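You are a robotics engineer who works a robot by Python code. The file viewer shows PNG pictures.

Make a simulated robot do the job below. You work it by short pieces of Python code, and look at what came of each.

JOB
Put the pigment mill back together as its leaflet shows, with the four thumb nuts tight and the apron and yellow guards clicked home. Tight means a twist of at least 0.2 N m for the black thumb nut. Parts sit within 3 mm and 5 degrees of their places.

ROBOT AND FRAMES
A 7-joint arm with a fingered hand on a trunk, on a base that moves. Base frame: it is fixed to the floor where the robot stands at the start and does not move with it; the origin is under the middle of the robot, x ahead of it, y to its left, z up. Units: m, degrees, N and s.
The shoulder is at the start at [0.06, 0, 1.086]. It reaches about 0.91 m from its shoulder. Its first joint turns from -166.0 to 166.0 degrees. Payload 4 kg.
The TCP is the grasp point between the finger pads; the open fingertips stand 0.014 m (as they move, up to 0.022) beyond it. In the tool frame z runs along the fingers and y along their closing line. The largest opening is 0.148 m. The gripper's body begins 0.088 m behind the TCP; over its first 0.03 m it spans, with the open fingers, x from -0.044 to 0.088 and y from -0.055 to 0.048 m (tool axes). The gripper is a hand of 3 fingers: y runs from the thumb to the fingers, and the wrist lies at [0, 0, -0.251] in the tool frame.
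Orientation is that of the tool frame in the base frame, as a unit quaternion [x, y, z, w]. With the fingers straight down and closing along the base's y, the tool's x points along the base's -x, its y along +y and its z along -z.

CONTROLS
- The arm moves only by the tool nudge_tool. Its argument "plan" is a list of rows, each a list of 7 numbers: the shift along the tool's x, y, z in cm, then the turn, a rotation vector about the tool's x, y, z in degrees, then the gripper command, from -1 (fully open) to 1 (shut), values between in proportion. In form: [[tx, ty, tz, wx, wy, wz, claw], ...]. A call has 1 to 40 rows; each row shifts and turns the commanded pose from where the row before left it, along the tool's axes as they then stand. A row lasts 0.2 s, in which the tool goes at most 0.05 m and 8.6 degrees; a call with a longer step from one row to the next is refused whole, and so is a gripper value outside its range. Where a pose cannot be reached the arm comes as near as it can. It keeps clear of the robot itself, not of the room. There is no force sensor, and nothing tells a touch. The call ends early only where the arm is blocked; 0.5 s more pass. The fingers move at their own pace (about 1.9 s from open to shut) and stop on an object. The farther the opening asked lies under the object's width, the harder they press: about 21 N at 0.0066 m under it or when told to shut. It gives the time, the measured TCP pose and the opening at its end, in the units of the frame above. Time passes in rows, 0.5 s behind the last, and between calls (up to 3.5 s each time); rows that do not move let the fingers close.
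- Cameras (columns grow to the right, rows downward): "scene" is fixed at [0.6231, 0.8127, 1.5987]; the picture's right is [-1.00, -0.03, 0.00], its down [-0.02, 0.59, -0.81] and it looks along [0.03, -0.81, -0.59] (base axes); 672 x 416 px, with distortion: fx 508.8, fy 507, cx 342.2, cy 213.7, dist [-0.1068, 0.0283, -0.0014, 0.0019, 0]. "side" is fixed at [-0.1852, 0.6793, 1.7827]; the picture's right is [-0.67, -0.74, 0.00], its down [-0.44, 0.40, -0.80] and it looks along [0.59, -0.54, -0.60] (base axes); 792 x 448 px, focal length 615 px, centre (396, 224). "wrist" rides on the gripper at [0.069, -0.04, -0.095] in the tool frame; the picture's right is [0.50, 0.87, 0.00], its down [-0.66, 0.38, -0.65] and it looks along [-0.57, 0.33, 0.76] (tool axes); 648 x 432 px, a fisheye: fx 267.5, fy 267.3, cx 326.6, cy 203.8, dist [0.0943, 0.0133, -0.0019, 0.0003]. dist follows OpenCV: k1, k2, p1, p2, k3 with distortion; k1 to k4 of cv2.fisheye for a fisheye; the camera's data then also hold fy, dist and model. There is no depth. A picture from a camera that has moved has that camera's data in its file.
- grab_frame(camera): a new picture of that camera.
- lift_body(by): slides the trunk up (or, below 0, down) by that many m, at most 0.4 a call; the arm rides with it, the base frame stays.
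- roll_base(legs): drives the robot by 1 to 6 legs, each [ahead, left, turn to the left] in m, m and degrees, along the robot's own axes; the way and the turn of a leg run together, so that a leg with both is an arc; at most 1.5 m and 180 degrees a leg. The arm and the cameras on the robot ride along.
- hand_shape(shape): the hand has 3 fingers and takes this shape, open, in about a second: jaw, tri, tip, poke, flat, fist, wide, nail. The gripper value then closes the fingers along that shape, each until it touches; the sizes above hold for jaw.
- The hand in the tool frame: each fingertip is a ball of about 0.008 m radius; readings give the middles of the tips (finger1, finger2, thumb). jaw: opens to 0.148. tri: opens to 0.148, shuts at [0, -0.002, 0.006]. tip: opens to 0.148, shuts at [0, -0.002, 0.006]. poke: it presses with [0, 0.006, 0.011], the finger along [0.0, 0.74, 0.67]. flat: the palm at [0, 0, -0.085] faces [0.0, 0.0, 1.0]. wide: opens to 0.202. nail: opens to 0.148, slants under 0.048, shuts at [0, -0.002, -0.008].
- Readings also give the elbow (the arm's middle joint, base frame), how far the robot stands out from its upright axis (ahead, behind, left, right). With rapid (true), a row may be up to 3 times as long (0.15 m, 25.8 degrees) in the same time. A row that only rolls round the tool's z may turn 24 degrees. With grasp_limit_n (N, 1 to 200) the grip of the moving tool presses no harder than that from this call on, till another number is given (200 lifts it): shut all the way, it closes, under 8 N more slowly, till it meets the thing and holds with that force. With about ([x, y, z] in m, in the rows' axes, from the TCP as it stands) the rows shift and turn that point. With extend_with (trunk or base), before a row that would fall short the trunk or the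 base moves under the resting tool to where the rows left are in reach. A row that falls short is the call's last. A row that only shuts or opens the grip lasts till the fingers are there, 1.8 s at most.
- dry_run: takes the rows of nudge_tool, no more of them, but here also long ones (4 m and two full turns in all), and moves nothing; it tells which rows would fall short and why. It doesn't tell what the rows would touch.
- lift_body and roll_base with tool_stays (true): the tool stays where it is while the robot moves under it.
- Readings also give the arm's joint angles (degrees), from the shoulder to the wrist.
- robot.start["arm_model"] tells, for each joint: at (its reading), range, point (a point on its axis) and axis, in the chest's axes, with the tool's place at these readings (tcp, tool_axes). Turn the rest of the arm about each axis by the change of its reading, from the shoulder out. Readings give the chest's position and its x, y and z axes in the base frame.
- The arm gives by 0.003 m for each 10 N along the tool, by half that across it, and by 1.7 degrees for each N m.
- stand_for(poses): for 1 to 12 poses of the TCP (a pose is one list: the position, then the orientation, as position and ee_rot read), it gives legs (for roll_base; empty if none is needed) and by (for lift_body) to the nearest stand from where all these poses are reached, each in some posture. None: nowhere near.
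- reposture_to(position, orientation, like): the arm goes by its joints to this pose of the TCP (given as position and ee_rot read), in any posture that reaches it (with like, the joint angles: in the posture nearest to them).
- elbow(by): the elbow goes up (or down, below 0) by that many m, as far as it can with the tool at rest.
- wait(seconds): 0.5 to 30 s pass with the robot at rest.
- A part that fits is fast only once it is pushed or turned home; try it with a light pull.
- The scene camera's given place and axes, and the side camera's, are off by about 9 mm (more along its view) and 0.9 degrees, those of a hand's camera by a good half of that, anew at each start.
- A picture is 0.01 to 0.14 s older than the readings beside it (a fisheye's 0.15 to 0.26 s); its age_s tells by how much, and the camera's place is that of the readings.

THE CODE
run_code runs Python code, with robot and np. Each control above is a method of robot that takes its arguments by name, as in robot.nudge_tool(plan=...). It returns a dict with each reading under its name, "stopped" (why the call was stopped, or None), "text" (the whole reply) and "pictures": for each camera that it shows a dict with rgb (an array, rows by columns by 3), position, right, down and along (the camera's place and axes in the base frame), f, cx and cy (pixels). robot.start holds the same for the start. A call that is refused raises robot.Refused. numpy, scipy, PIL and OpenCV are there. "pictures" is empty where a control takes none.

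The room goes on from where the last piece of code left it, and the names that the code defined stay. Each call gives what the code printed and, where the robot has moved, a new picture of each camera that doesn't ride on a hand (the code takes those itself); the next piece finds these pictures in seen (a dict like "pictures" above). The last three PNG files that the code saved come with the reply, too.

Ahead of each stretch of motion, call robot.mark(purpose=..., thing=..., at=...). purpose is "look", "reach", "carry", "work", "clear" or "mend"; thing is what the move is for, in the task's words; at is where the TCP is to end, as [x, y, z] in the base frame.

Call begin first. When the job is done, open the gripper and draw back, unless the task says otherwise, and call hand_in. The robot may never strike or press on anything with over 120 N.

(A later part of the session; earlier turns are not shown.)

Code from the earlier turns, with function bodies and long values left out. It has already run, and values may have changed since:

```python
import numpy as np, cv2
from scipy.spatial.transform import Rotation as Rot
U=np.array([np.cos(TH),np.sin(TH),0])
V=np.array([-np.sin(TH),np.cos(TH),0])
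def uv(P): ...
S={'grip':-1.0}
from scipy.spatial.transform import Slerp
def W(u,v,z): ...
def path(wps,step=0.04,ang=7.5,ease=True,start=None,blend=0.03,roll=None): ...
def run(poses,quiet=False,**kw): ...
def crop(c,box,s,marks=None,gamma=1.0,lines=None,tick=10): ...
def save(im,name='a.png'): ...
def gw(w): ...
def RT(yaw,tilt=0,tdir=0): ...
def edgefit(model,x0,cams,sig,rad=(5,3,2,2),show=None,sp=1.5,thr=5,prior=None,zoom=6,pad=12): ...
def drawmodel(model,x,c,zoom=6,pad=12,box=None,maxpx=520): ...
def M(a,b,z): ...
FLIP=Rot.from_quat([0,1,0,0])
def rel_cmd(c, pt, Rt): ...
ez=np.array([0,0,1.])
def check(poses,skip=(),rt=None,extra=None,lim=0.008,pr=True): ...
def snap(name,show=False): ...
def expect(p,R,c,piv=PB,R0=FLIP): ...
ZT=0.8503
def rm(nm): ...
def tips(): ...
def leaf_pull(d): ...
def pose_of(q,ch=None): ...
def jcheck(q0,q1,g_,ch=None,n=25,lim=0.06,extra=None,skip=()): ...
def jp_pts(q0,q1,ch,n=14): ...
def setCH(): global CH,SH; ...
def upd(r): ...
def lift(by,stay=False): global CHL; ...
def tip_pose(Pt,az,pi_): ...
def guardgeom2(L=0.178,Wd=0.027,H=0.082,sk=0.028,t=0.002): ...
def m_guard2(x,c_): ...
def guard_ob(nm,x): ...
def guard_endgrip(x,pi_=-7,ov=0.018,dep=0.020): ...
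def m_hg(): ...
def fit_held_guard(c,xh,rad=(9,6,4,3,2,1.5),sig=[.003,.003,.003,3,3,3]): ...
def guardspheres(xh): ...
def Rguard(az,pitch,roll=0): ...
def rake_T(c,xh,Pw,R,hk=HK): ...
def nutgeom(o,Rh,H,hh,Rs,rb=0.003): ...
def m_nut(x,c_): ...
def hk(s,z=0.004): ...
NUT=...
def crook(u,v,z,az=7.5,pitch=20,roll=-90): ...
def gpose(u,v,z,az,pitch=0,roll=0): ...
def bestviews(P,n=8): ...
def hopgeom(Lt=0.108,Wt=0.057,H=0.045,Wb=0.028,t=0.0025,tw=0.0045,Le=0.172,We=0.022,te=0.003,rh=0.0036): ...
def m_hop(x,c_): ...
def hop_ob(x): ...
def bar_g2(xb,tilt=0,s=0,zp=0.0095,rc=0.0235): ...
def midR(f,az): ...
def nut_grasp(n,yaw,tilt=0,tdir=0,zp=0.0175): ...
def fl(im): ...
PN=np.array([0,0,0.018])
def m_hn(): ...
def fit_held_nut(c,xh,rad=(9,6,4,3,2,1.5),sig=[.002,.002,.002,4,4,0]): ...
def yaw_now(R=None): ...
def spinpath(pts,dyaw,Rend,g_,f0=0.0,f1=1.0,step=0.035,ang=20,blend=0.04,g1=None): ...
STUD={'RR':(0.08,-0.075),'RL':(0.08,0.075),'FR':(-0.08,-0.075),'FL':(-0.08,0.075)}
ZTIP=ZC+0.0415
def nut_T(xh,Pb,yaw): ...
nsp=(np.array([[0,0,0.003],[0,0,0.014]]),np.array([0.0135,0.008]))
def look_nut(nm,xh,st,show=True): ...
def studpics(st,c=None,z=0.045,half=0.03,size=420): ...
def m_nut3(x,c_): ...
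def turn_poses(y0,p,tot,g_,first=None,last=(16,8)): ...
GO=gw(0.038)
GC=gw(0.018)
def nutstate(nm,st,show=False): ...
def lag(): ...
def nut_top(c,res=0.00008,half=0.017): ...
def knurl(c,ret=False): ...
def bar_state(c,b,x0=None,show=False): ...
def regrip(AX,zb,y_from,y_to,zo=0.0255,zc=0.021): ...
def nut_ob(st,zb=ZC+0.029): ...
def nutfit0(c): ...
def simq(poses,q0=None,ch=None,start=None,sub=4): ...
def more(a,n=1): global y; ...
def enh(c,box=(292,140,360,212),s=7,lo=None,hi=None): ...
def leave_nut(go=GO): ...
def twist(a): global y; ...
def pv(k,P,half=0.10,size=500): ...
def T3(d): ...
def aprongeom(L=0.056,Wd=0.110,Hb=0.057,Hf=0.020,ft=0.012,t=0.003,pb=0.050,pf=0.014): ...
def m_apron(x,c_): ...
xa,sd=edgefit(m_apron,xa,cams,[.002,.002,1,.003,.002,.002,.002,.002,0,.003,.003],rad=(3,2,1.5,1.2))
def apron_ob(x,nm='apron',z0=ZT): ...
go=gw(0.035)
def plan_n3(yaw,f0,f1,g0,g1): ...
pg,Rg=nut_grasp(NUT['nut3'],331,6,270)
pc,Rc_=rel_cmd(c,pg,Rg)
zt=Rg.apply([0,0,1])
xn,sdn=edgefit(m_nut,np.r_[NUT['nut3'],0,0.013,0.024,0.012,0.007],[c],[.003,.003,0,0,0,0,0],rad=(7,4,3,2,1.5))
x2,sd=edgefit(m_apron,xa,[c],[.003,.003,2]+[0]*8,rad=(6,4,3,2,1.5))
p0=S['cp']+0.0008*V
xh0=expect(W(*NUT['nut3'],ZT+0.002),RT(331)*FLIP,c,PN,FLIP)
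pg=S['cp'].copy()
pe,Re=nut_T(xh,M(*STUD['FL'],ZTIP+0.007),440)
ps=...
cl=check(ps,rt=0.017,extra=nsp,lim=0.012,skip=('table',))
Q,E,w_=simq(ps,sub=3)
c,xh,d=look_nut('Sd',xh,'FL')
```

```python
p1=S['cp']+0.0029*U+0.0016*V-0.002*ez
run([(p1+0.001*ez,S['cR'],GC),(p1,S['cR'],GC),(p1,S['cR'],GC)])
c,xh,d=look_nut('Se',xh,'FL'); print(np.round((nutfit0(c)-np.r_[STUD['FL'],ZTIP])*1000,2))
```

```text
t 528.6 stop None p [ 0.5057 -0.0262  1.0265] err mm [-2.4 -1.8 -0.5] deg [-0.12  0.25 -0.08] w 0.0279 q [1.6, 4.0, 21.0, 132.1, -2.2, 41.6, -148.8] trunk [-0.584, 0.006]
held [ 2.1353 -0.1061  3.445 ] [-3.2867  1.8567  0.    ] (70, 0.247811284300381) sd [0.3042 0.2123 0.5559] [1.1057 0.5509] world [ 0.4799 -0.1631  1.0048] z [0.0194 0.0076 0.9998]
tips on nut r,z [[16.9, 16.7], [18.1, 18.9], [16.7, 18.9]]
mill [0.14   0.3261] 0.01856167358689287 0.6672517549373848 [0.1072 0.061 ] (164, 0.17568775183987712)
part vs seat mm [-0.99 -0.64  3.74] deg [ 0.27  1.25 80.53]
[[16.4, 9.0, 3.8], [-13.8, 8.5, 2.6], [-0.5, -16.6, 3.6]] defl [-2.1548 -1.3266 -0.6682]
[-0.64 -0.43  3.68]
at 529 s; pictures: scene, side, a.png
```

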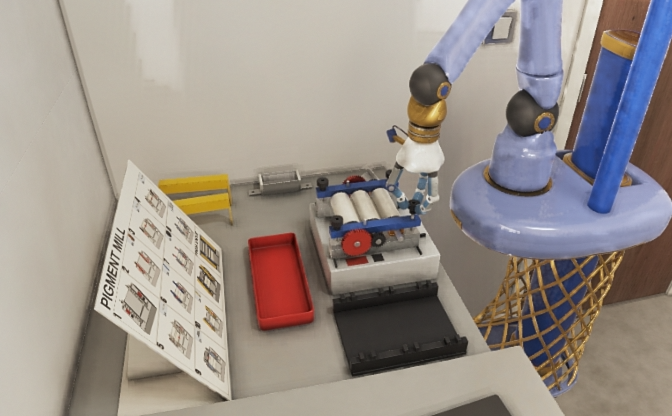

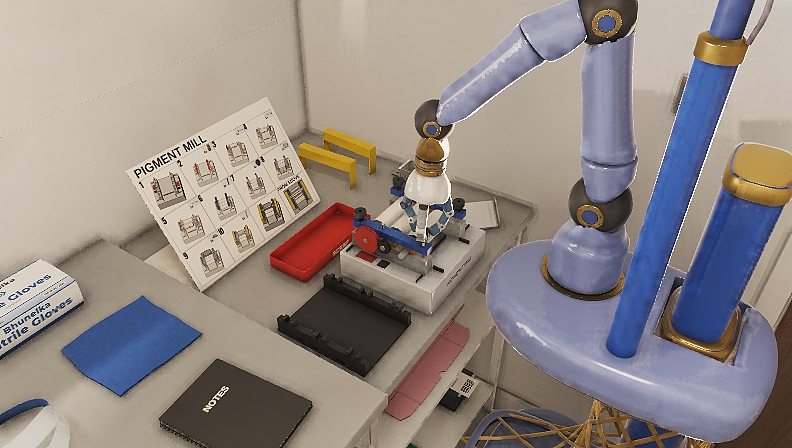

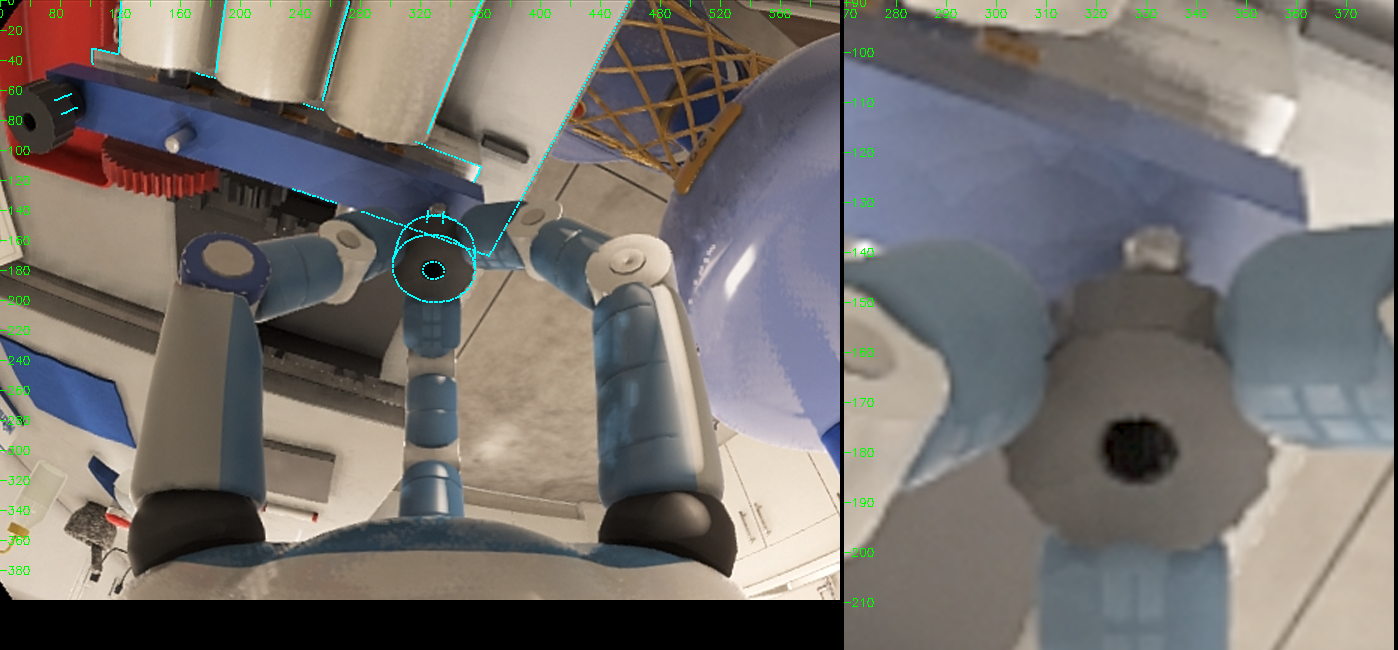

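```python
p1=S['cp']+0.0004*U+0.0003*V
run([(p1-h*ez,S['cR'],GC) for h in (0.002,0.0045,0.007,0.0095,0.0115,0.0125,0.0125)])
c,p,d=nutstate('Sf','FL',True); lag(); knurl(c); print(uv(S['cp']),uv(c['P']))
```

```text
t 530.1 stop None p [ 0.5073 -0.0257  1.0141] err mm [-1.1 -1.7 -0.4] deg [-0.12  0.25 -0.01] w 0.0284 q [1.3, 5.6, 20.9, 132.8, -3.3, 39.4, -147.8] trunk [-0.584, 0.006]
mill [-0.015   0.1818] 0.20223633247763928 0.9361719149255082 [-0.0138  0.0163] (144, 0.1306750874379702)
nut vs stud tip [ 0.43  0.75 -8.21] world [ 0.4809 -0.162   0.9929] held [1.4 0.6 3.5] tip z 1011.1 tips [[15.0, 8.8, 3.2], [-13.8, 8.6, 4.3], [0.4, -17.1, 2.6]] defl [-1.3 -1.3 -0. ] twist [-0.18  0.05 -0.  ]
lag [ 2.1 -1.3 -0.9] centre [ 0.7 -0.2]
knurl amp 0.107 others 0.111 phase in hand 1.4 in world 1.4 yaw 80.0
[ 0.4832 -0.1598  1.0145] [ 0.4816 -0.1607  1.0145]
at 530 s; pictures: scene, side, a.png
```

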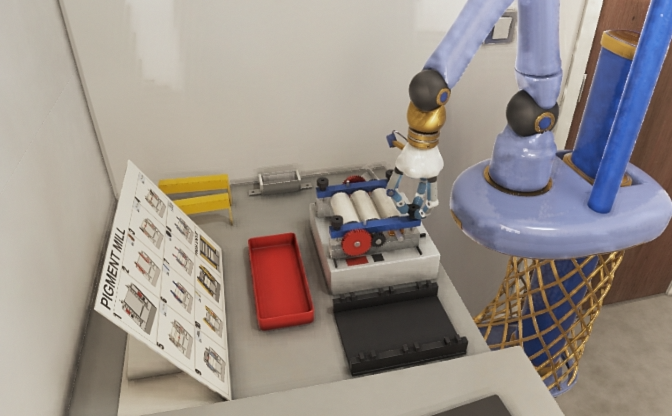

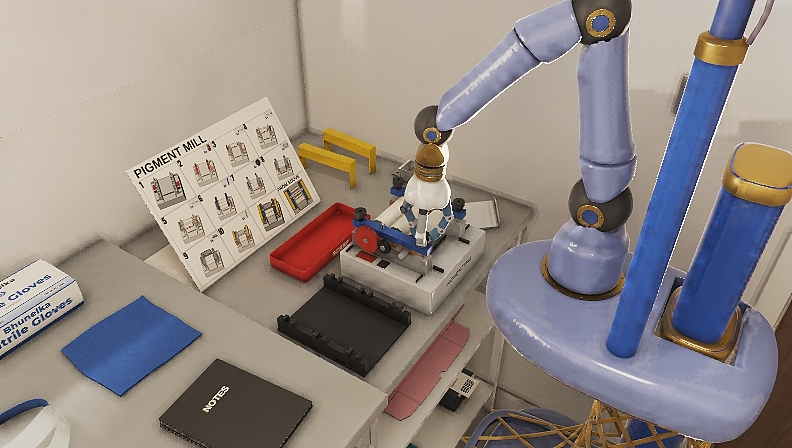

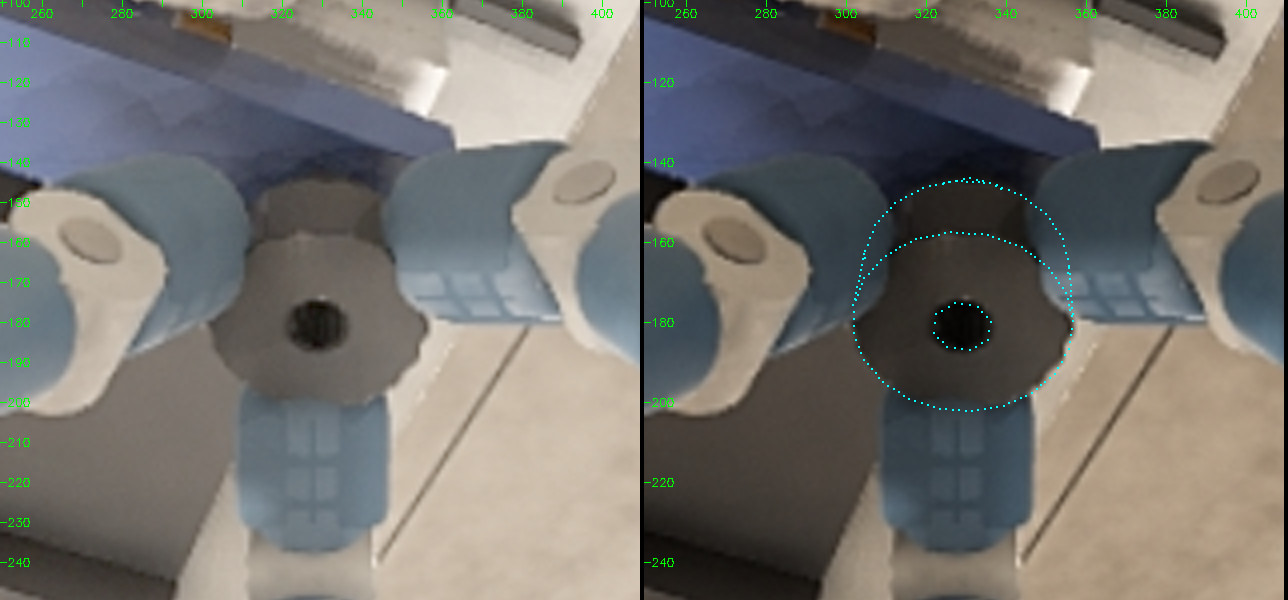

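```python
S['cp']=S['cp']+np.array([-0.0012,-0.0011,-0.0008])
AX=W(0.4809,-0.1622,0); pA=np.r_[AX[:2],S['cp'][2]-0.0011]; y0=440
lead=[(S['cp']+(pA-S['cp'])*f,Slerp([0,1],Rot.concatenate([S['cR'],RT(y0-15)]))(f),GC) for f in (0.5,1)]
ps=lead+turn_poses(y0-15,pA,300,GC,first=[16]); Q,E,w_=simq(ps,sub=3); print(np.round(Q[-1]),E[:,1].min(),w_); assert E[:,1].min()>-0.40 and w_<0.0003
robot.mark(purpose='work',thing='fourth black thumb nut (screw it down tight)',at=[float(x) for x in pA-0.005*ez])
assert run(ps); tot=315
c,p,d=nutstate('Sg','FL',True); lag(); knurl(c); print('elbow',uv(np.array(S['r']['elbow'])))
```

```text
[-26.   7.  -8. 131.   1.  42. 162.] -0.2526066757742461 1.6825038533447442e-06
t 533.7 stop None p [ 0.5061 -0.0259  1.0133] err mm [-0.7  1.   0.7] deg [ 0.36 -0.01  0.14] w 0.0285 q [-26.0, 6.8, -7.9, 131.1, 1.7, 42.0, 162.0] trunk [-0.584, 0.006]
mill [-0.3941 -0.676 ] -1.0641146890811202 0.6849447280982337 [-0.0177 -0.2293] (164, 0.16593609514929805)
nut vs stud tip [-0.58  0.07 -8.31] world [ 0.481  -0.1617  0.9922] held [1.  0.3 3.2] tip z 1009.9 tips [[15.0, 9.3, 3.7], [-13.8, 8.6, 4.3], [0.4, -17.1, 2.6]] defl [-0.6  1.3  0.9] twist [ 0.27 -0.16 -0.09]
lag [ 3.5 -0.7 -1.4] centre [ 0.8 -0.1]
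knurl amp 0.153 others 0.162 phase in hand 16.9 in world 2.0 yaw 125.1
elbow [ 0.2443 -0.2362  1.4808]
at 534 s; pictures: scene, side, a.png
```

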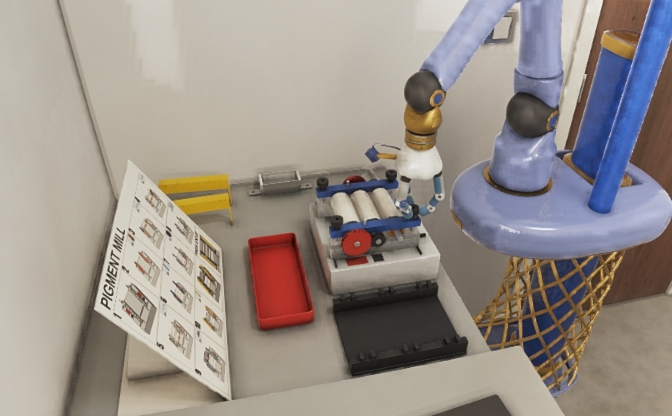

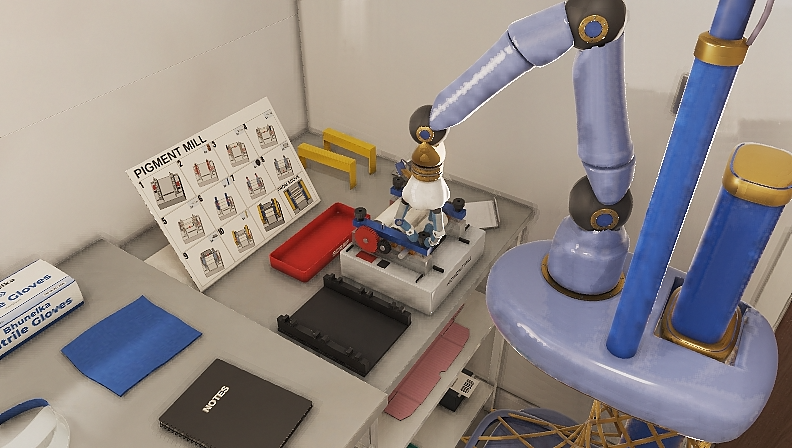

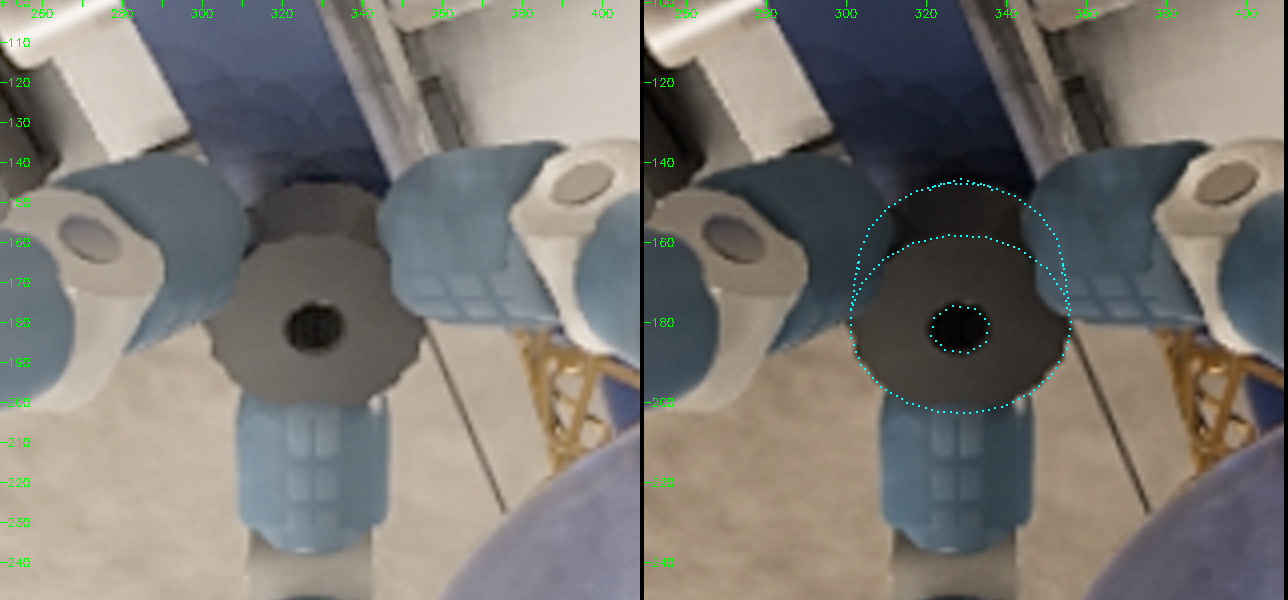

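```python
AX=W(0.4810,-0.1622,0); zb=0.9920; y=125
for k in range(3):
    ps,pC=regrip(AX,zb,y,447,zo=0.026,zc=0.0205); ps+=turn_poses(447,pC,322,GC)
    Q,E,w_=simq(ps,sub=2); assert E[:,1].min()>-0.40 and E[:,1].max()<-0.1 and w_<0.0003 and np.abs(Q[:,6]).max()<170,(E[:,1].min(),E[:,1].max(),w_,np.abs(Q[:,6]).max())
    assert run(ps); tot+=322; zb-=0.00112
    c,p,d=nutstate('Sh%d'%k,'FL',k==2); lag(); print('elbow',uv(np.array(S['r']['elbow'])),tot)
x_=bar_state(c,0.075)
```

```text
t 541.2 stop None p [ 0.5068 -0.0263  1.0108] err mm [-0.1  0.6 -1.7] deg [ 0.08  0.22 -0.12] w 0.0246 q [-27.5, 7.3, -9.6, 131.1, 2.1, 41.8, 161.6] trunk [-0.584, 0.006]
mill [-1.1033  0.4719] -0.3074863638706804 -1.1428598880892848 [ 0.1777 -0.485 ] (191, 0.1528118079384592)
nut vs stud tip [ 1.78 -0.15 -6.99] world [ 0.4815 -0.162   0.9916] held [ 0.8 -0.2  0.9] tip z 1005.8 tips [[15.1, 8.1, 4.3], [-14.4, 7.9, 5.2], [0.0, -17.7, 4.8]] defl [-0.3  0.6 -1.9] twist [-0.07 -0.22  0.09]
lag [ 0.7  0.1 -1.4] centre [ 0.4 -0.6]
elbow [ 0.2469 -0.2309  1.4799] 637
t 548.6 stop None p [ 0.5065 -0.0253  1.0096] err mm [-0.4  1.6 -1.8] deg [ 0.03 -0.25 -0.22] w 0.0225 q [-28.7, 7.5, -10.8, 131.2, 2.1, 41.4, 161.8] trunk [-0.584, 0.006]
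mill [-1.8562 -0.3821] -0.5264836399660882 -0.9739315609247727 [ 0.1477 -0.4415] (191, 0.26302886934078523)
nut vs stud tip [ 1.57  0.17 -8.9 ] world [ 0.4808 -0.1622  0.9899] held [0.4 0.5 1.3] tip z 1004.1 tips [[15.2, 9.9, 4.9], [-15.6, 8.1, 4.7], [0.3, -17.2, 5.5]] defl [-0.1  0.6 -2.2] twist [0.07 0.06 0.16]
lag [2.4 4.3 0. ] centre [0.3 0.4]
elbow [ 0.2497 -0.2335  1.4763] 959
t 556.0 stop None p [ 0.5068 -0.0259  1.0088] err mm [-0.1  1.  -1.5] deg [ 0.07 -0.15 -0.37] w 0.0236 q [-33.9, 7.7, -16.4, 131.3, 3.5, 41.2, 160.5] trunk [-0.584, 0.006]
mill [-0.9327 -2.4675] -0.587404540848679 4.074183980408889 [0.0216 0.0575] (148, 0.37231082097092194)
nut vs stud tip [ -0.07   2.15 -14.48] world [ 0.4806 -0.1621  0.9899] held [0.2 0.3 0.9] tip z 1003.8 tips [[14.6, 8.2, 4.9], [-14.8, 7.9, 4.8], [0.3, -17.2, 5.5]] defl [-0.4  0.4 -1.4] twist [ 0.14 -0.04  0.32]
lag [0.2 1.  1.1] centre [-0.  -0.3]
elbow [ 0.2494 -0.2272  1.4797] 1281
mill [ 0.4703 -1.9075] -0.2195548497336145 -0.05262769837476456 [-0.0329 -0.1168] (226, 0.1890631416527494)
mill [-1.1    -0.1608] 0.06121107501656198 -0.2837716089206652 [ 0.0848 -0.0528] (221, 0.19479051492603872)
bar [-0.28  0.2  12.97] [-0.03  0.11 -0.06] (345, 0.2299760037205) front/rear height [np.float64(13.13), np.float64(12.81)]
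at 556 s; pictures: scene, side, a.png
```

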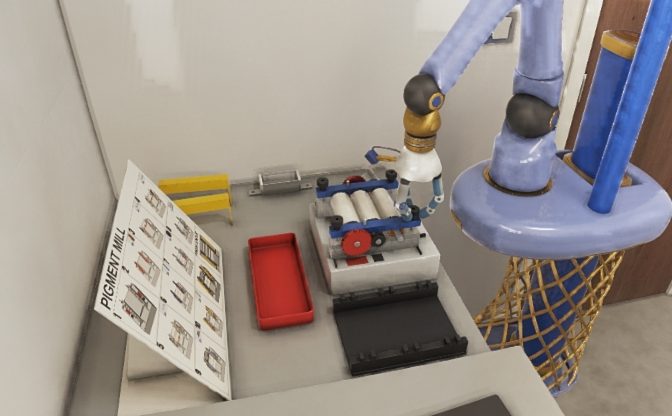

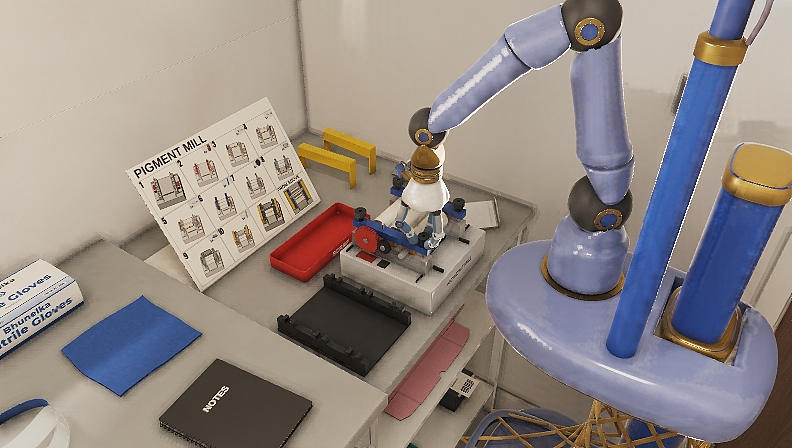

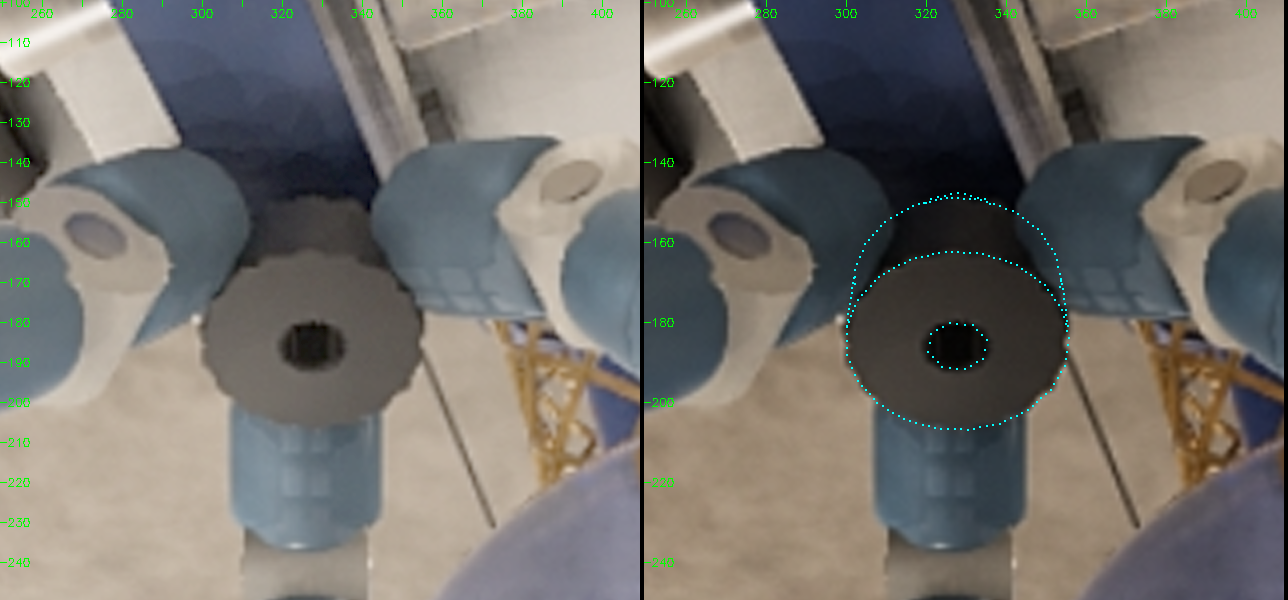

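```python
ps,pC=regrip(AX,0.9885,125,447,zo=0.0275,zc=0.022); ps[-1]=(ps[-1][0],ps[-1][1],1.0); ps+=turn_poses(447,pC,230,1.0,first=[8,16],last=(16,12,7,3))
Q,E,w_=simq(ps,sub=2); assert E[:,1].min()>-0.40 and w_<0.0003
assert run(ps); y=217; tot+=230
c,p,d=nutstate('Si','FL',True); lag(); knurl(c); x_=bar_state(c,0.075)
```

```text
t 563.4 stop None p [ 0.5062 -0.0271  1.011 ] err mm [-0.7 -0.2  0.5] deg [-0.05  0.1   0.12] w 0.0224 q [-29.2, 7.4, -11.3, 131.1, 2.3, 41.8, 69.2] trunk [-0.584, 0.006]
mill [-0.1711  1.2101] -0.1444203828507976 2.2112225256404643 [ 0.0855 -0.2402] (272, 0.2879361314795605)
nut vs stud tip [  0.43  -0.49 -11.3 ] world [ 0.481  -0.1618  0.9909] held [ 0.7 -0.3  1.6] tip z 1005.0 tips [[14.8, 8.1, 6.0], [-15.4, 9.0, 5.0], [0.5, -17.9, 5.4]] defl [-0.3 -0.3  0. ] twist [ 0.08 -0.12 -0.15]
lag [-1.1 -2.3  3.5] centre [-0.6 -0.4]
knurl amp 0.14 others 0.096 phase in hand 18.0 in world 15.1 yaw 217.2
mill [ 0.3762 -2.5386] -0.14621746399725188 -0.6778288762237996 [-0.0005 -0.1457] (217, 0.17910984307347377)
mill [-1.1652 -0.2794] 0.021781646326278215 -0.32703640906277176 [ 0.0541 -0.0517] (192, 0.19837642632375052)
bar [-0.09  0.21 13.05] [ 0.07  0.15 -0.08] (350, 0.21893063068319185) front/rear height [np.float64(13.26), np.float64(12.85)]
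at 563 s; pictures: scene, side, a.png
```

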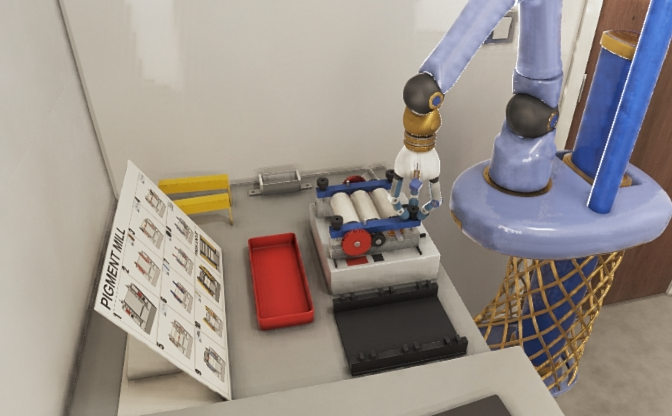

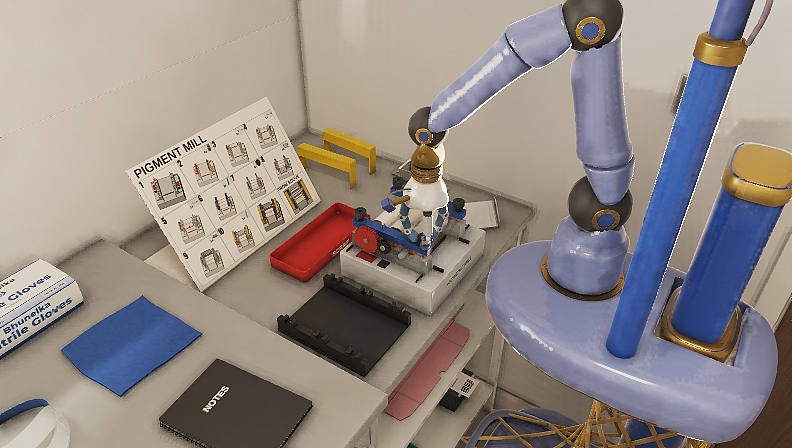

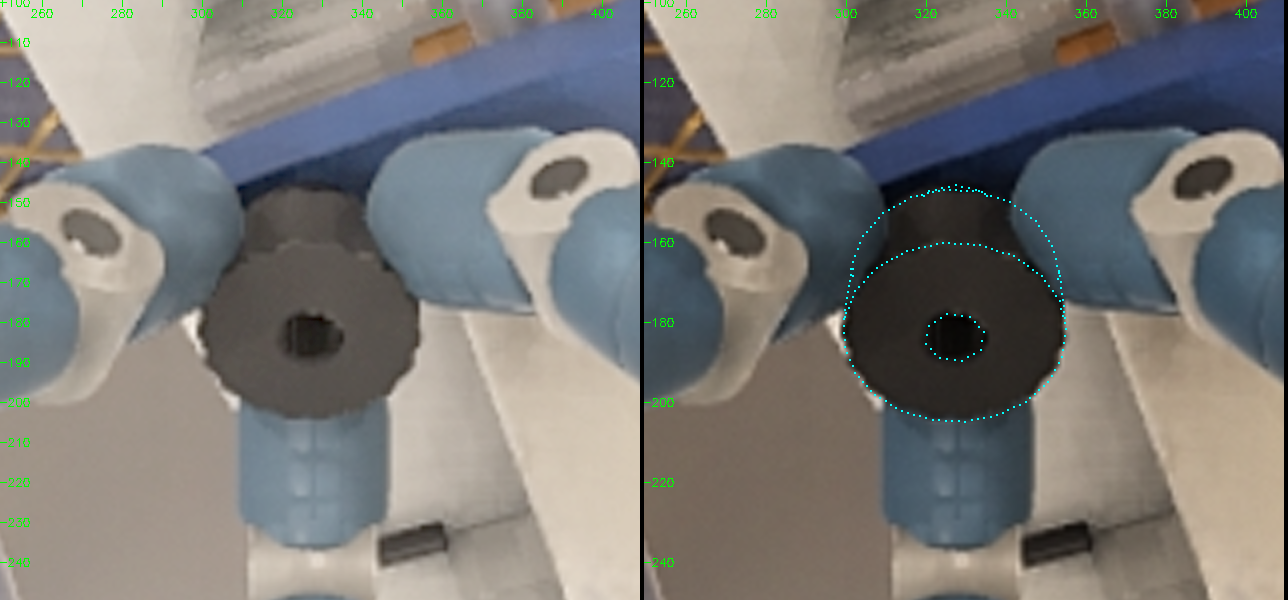

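```python
def twist(a,st=10):
    global y,tot
    p0=S['cp'].copy(); k=int(np.ceil((a-8)/st)); A_=[(a-8)*(i+1)/k for i in range(k)]+[a-3.5,a-1,a]; ps=[(p0,RT(y-x),1.0) for x in A_]; y-=a; tot+=a; return run(ps)
assert twist(90,12)
c,p,d=nutstate('Sj','FL',True); lag(); knurl(c); x_=bar_state(c,0.075)
```

```text
t 565.7 stop None p [ 0.5081 -0.0271  1.0085] err mm [ 1.2 -0.2 -2. ] deg [ 0.11 -0.04  0.2 ] w 0.0216 q [-36.8, 7.6, -19.4, 131.2, 3.9, 41.5, 157.6] trunk [-0.584, 0.006]
mill [-0.4638  0.3621] 0.1320124952284497 0.43988657224187855 [ 0.1167 -0.5247] (197, 0.3578031287649216)
nut vs stud tip [  1.03  -0.04 -10.69] world [ 0.4808 -0.1626  0.9894] held [-0.3  0.7  1.9] tip z 1004.4 tips [[15.3, 4.9, 5.0], [-13.2, 12.0, 5.0], [0.7, -15.8, 4.5]] defl [ 0.6 -0.1 -1.3] twist [ 0.15 -0.06 -0.2 ]
lag [-15.7 -12.2   5.4] centre [-0.9  0.8]
knurl amp 0.18 others 0.113 phase in hand 18.5 in world 5.7 yaw 127.2
mill [ 0.4536 -1.9432] -0.2102938383887768 -0.130963926231071 [-0.0255 -0.0984] (236, 0.18655728563397422)
mill [-1.0957 -0.2375] 0.06251311276357141 -0.36068078940226145 [ 0.0833 -0.079 ] (214, 0.19558058480534574)
bar [-0.33  0.24 13.04] [ 0.01  0.04 -0.03] (349, 0.20886407396927567) front/rear height [np.float64(13.1), np.float64(12.98)]
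at 566 s; pictures: scene, side, a.png
```

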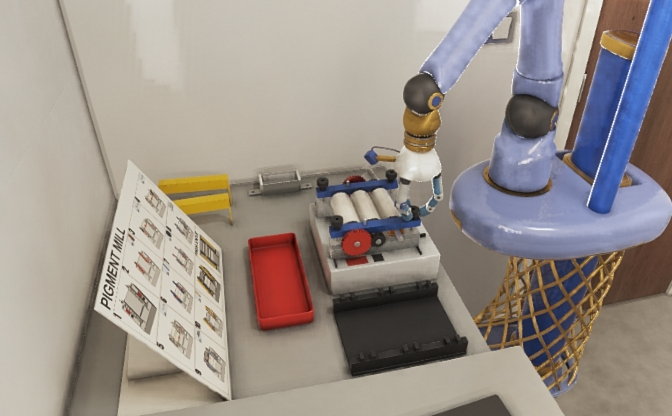

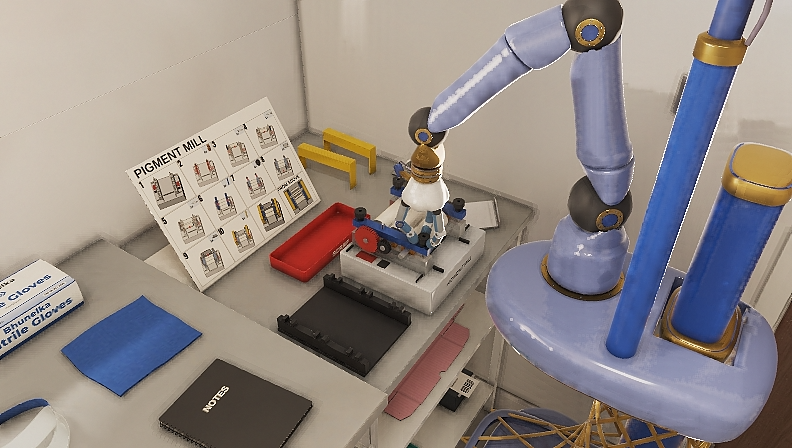

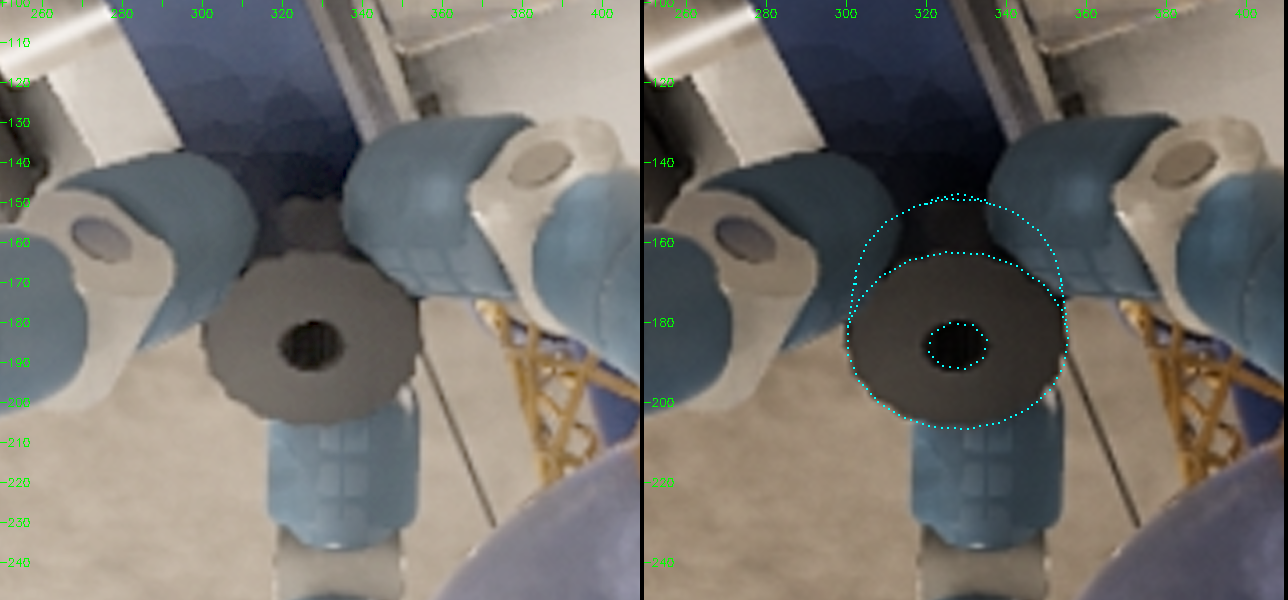

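```python
ps,pC=regrip(AX,0.9885,y,275,zo=0.0275,zc=0.022); ps[-1]=(ps[-1][0],ps[-1][1],1.0)
A_=np.cumsum([6,10,10,10,10,10,10,10,8,3.5,1.5,1]); ps+=[(pC,RT(275-a),1.0) for a in A_]; y=275-A_[-1]; tot+=A_[-1]
Q,E,w_=simq(ps,sub=2); assert E[:,1].min()>-0.40 and w_<0.0003
assert run(ps)
c,p,d=nutstate('Sk','FL',True); lag(); knurl(c)
```

```text
t 571.0 stop None p [ 0.5057 -0.027   1.0087] err mm [-1.2 -0.1 -1.8] deg [-0.   -0.    0.38] w 0.022 q [-36.4, 7.7, -18.9, 131.0, 3.6, 41.9, 99.9] trunk [-0.584, 0.006]
mill [0.4614 0.7109] -0.507642604984784 -0.1446249767196347 [0.3709 0.4219] (350, 0.29819930316351884)
nut vs stud tip [ -0.92  -0.33 -11.83] world [ 0.4812 -0.1618  0.9893] held [ 0.9 -0.6  2.5] tip z 1004.8 tips [[16.0, 5.8, 5.4], [-10.4, 12.0, 5.2], [0.7, -17.7, 4.5]] defl [-0.5 -0.4 -0.7] twist [-0.09 -0.14 -0.34]
lag [ -6.8 -19.7   0.6] centre [ 0.5 -0.8]
knurl amp 0.123 others 0.118 phase in hand 10.4 in world 15.7 yaw 185.3
at 571 s; pictures: scene, side, a.png
```

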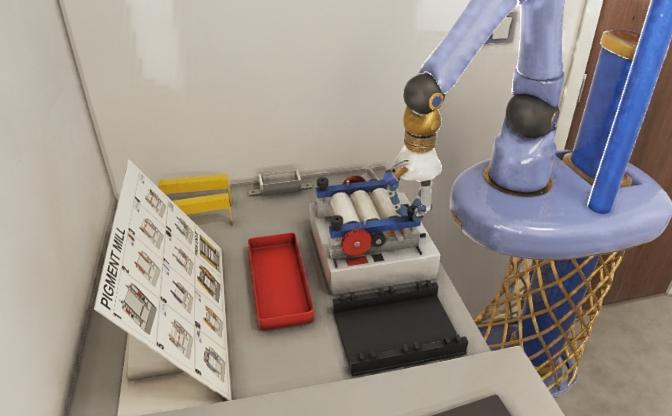

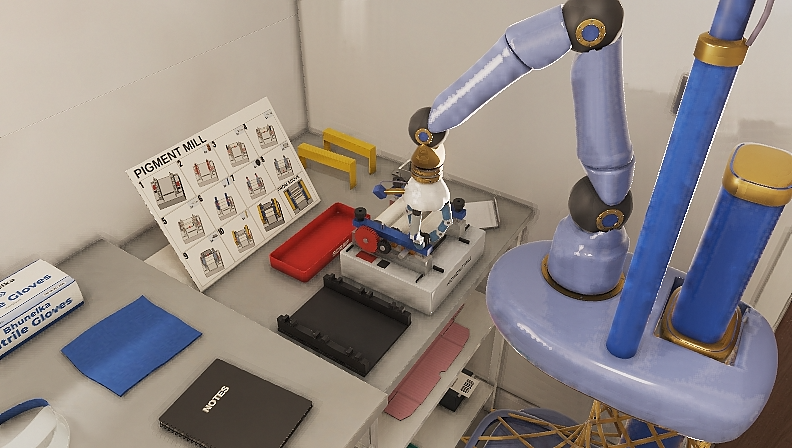

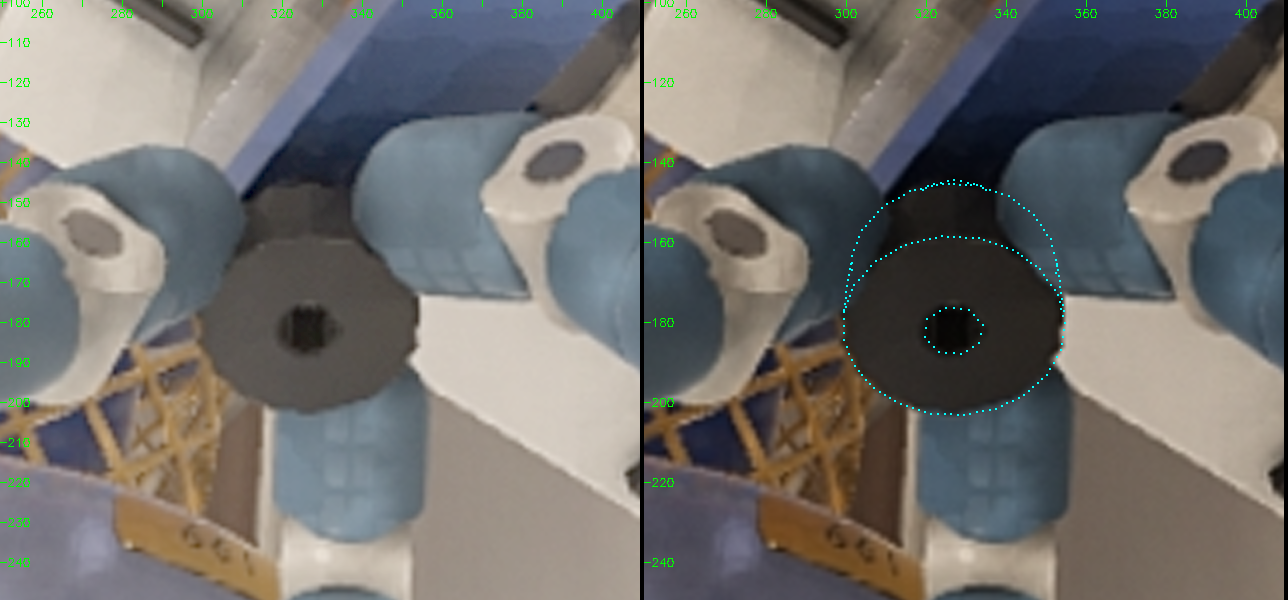

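```python
assert twist(50,8)
c,p,d=nutstate('Sl','FL',True); lag(); knurl(c); x_=bar_state(c,0.075)
```

```text
t 573.3 stop None p [ 0.509  -0.0285  1.0103] err mm [ 2.1 -1.6 -0.2] deg [-0.03 -0.11  0.44] w 0.0219 q [-40.6, 8.0, -23.7, 130.9, 4.6, 41.8, 148.4] trunk [-0.584, 0.006]
mill [-0.6892 -0.3925] 0.03719399185049932 -0.9020308697646863 [ 0.0523 -0.2226] (258, 0.2368615700823805)
nut vs stud tip [ 1.78  0.7  -8.24] world [ 0.4816 -0.1624  0.9908] held [-2.1 -0.4  1.5] tip z 1005.6 tips [[13.1, 3.5, 4.3], [-8.9, 18.2, 5.4], [0.8, -17.0, 4.3]] defl [ 2.3 -1.4 -0.2] twist [-0.04  0.11 -0.46]
lag [-20.1 -47.4  18.2] centre [-4.9  0.4]
knurl amp 0.188 others 0.088 phase in hand 0.2 in world 15.7 yaw 135.5
mill [ 0.4453 -1.789 ] -0.22196212932211645 -0.037312560172037414 [-0.008  -0.1104] (238, 0.1974778236733028)
mill [-1.1424 -0.243 ] 0.047348758935925495 -0.3306919519059683 [ 0.0757 -0.0764] (212, 0.20282286262900337)
bar [-0.16  0.28 13.07] [-0.01  0.17 -0.13] (361, 0.22385776665884438) front/rear height [np.float64(13.31), np.float64(12.83)]
at 573 s; pictures: scene, side, a.png
```

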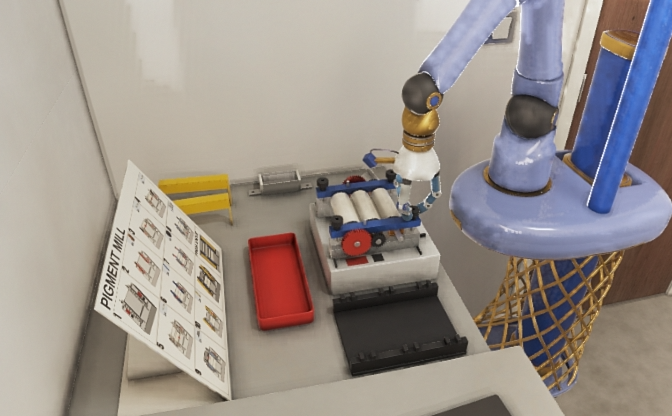

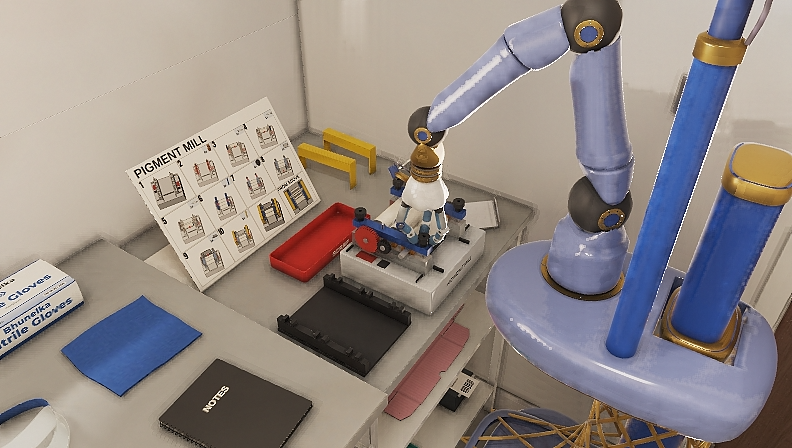

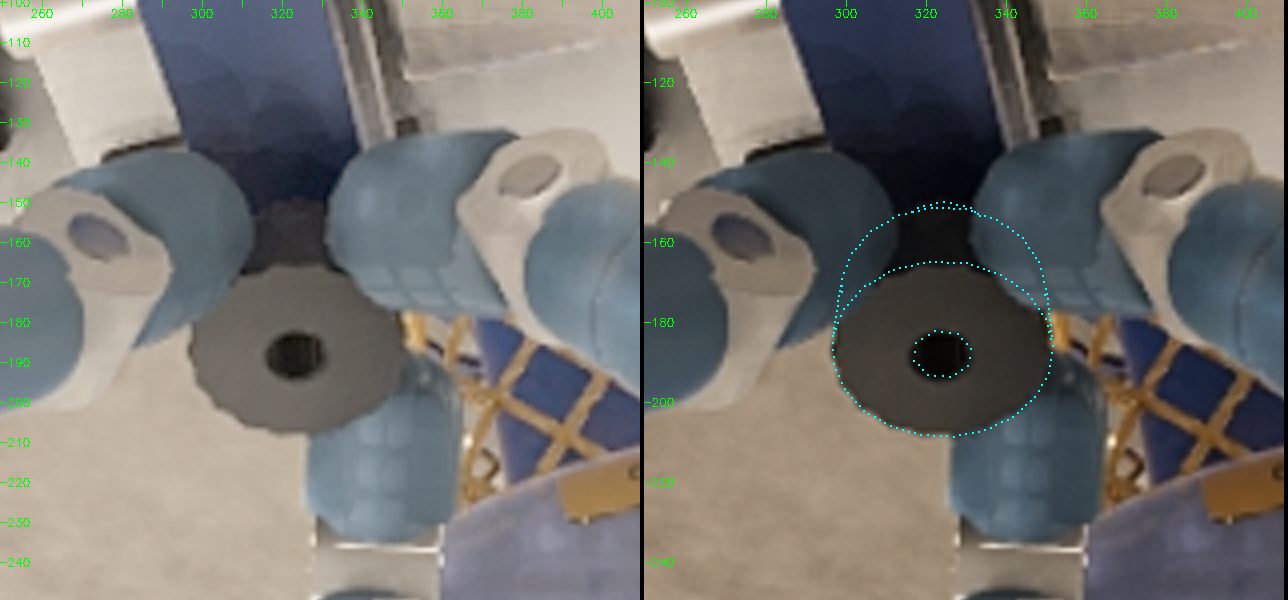

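```python
nut_ob('FL')
AX=W(0.6408,-0.1644,0); zb=0.9888
p0=S['cp'].copy(); pO=np.r_[AX[:2],zb+0.0275]; pC=np.r_[AX[:2],zb+0.022]
robot.mark(purpose='reach',thing='third black thumb nut',at=[float(x) for x in pC])
run(leave_nut(),quiet=True)
ps=spinpath([p0+0.04*ez,pO+0.035*ez,pO],447-y,RT(447),GO,f0=0.08,f1=0.88,step=0.035,ang=22,blend=0.025)
cl=check(ps,lim=0.02); Q,E,w_=simq(ps,sub=3); print(len(ps),np.round(Q[-1]),E[:,1].min(),w_); assert E[:,1].min()>-0.42 and w_<0.0003 and cl>0
assert run(ps+[ps[-1]],rapid=True)
robot.mark(purpose='work',thing='third black thumb nut (tighten it)',at=[float(x) for x in pC])
ps=[((pO+pC)/2,RT(447),gw(0.026)),(pC,RT(447),1.0)]+turn_poses(447,pC,200,1.0,first=[8,16],last=(16,12,7,3)); y=247; tot=1520
assert run(ps)
c,p,d=nutstate('Sm','RL',True); lag(); knurl(c); x_=bar_state(c,0.075)
```

```text
clearance mm {'studFL': (17.0, 16), 'seatR0': (19.8, 16), 'seatR0_g1': (10.6, 16), 'barLs': (17.2, 16), 'NRL': (2.0, 16), 'NFL': (8.1, 0)}
17 [  -0.   29.   16.   98.   -9.   54. -157.] -0.2543541058952195 1.60221720254384e-06
t 578.4 stop None p [0.6602 0.0149 1.0154] err mm [-1.2  0.9 -0.9] deg [0.   0.   0.15] w 0.0376 q [-0.1, 29.1, 15.8, 97.9, -9.4, 54.2, -157.4] trunk [-0.584, 0.006]
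t 581.6 stop None p [0.6599 0.0117 1.0103] err mm [-1.5 -2.3 -0.5] deg [-0.23  0.26  0.27] w 0.0207 q [-33.9, 31.8, -29.2, 98.0, 18.0, 55.3, 20.7] trunk [-0.584, 0.006]
mill [-0.2398  0.9072] 0.015835077252934315 0.7544061336818196 [-0.0338 -0.2573] (283, 0.23042791897334503)
nut vs stud tip [  0.29  -0.93 -11.6 ] world [ 0.6406 -0.1644  0.9897] held [1.9 0.6 2.6] tip z 1004.9 tips [[16.9, 7.0, 4.9], [-13.0, 9.1, 4.8], [0.1, -16.9, 6.4]] defl [-1.  -1.8 -0.5] twist [ 0.21 -0.34 -0.36]
lag [-5.9 -2.2 -4.3] centre [1.4 0. ]
knurl amp 0.212 others 0.094 phase in hand 18.8 in world 6.2 yaw 247.4
mill [ 0.3021 -2.5097] -0.10962652758252 -0.7629582949461364 [ 0.0345 -0.1415] (222, 0.20588711100356805)
mill [-1.1733 -0.0745] 0.09766682026365436 -0.086362579854072 [ 0.0723 -0.0987] (269, 0.18054934108396825)
bar [-0.02  0.27 13.24] [-0.12  0.02 -0.14] (349, 0.20933783375900697) front/rear height [np.float64(13.26), np.float64(13.21)]
at 582 s; pictures: scene, side, a.png
```

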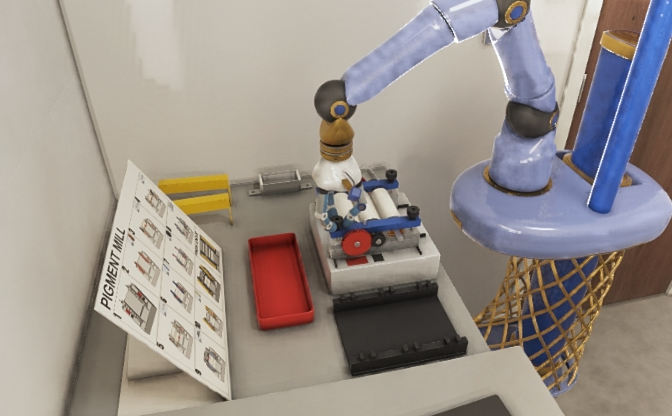

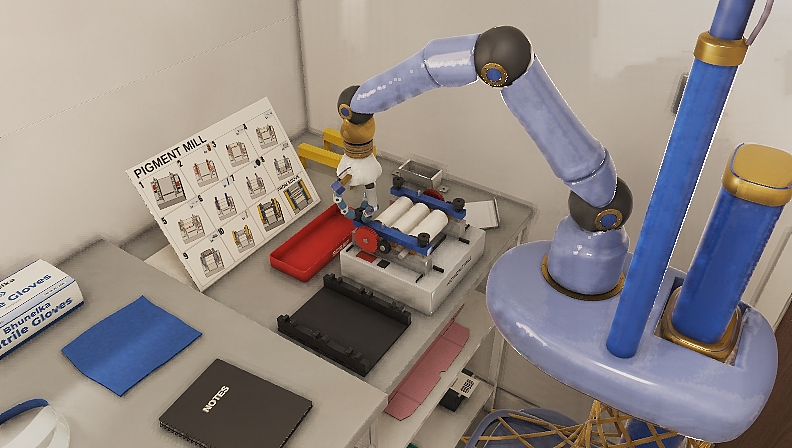

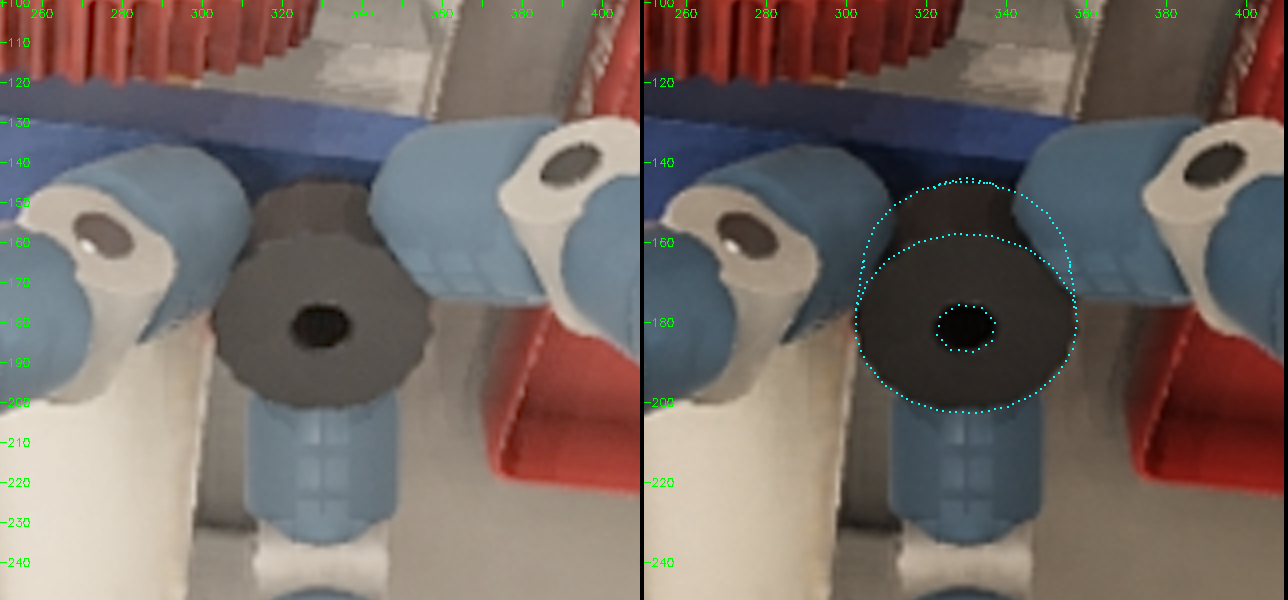

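```python
assert twist(90,10)
c,p,d=nutstate('Sn','RL',True); lag(); knurl(c)
```

```text
t 584.7 stop None p [0.6656 0.0123 1.01  ] err mm [ 4.2 -1.7 -0.8] deg [-0.12 -0.11  0.06] w 0.02 q [-47.3, 38.2, -49.6, 97.8, 32.9, 59.5, 99.6] trunk [-0.584, 0.006]
mill [0.6703 0.1836] 0.18178416442879675 1.6805050685501035 [0.0998 0.0276] (319, 0.25386579904212964)
nut vs stud tip [ -0.97  -0.21 -12.74] world [ 0.6402 -0.1642  0.9892] held [-4.1 -0.8  3.7] tip z 1005.9 tips [[9.5, 9.1, 4.0], [-13.3, 13.7, 4.8], [0.1, -16.9, 6.4]] defl [ 3.4 -1.3  0.2] twist [-0.08  0.19 -0.09]
lag [  5.1 -27.9  15.2] centre [-4.3 -0.6]
knurl amp 0.201 others 0.136 phase in hand 2.0 in world 19.1 yaw 157.1
at 585 s; pictures: scene, side, a.png
```

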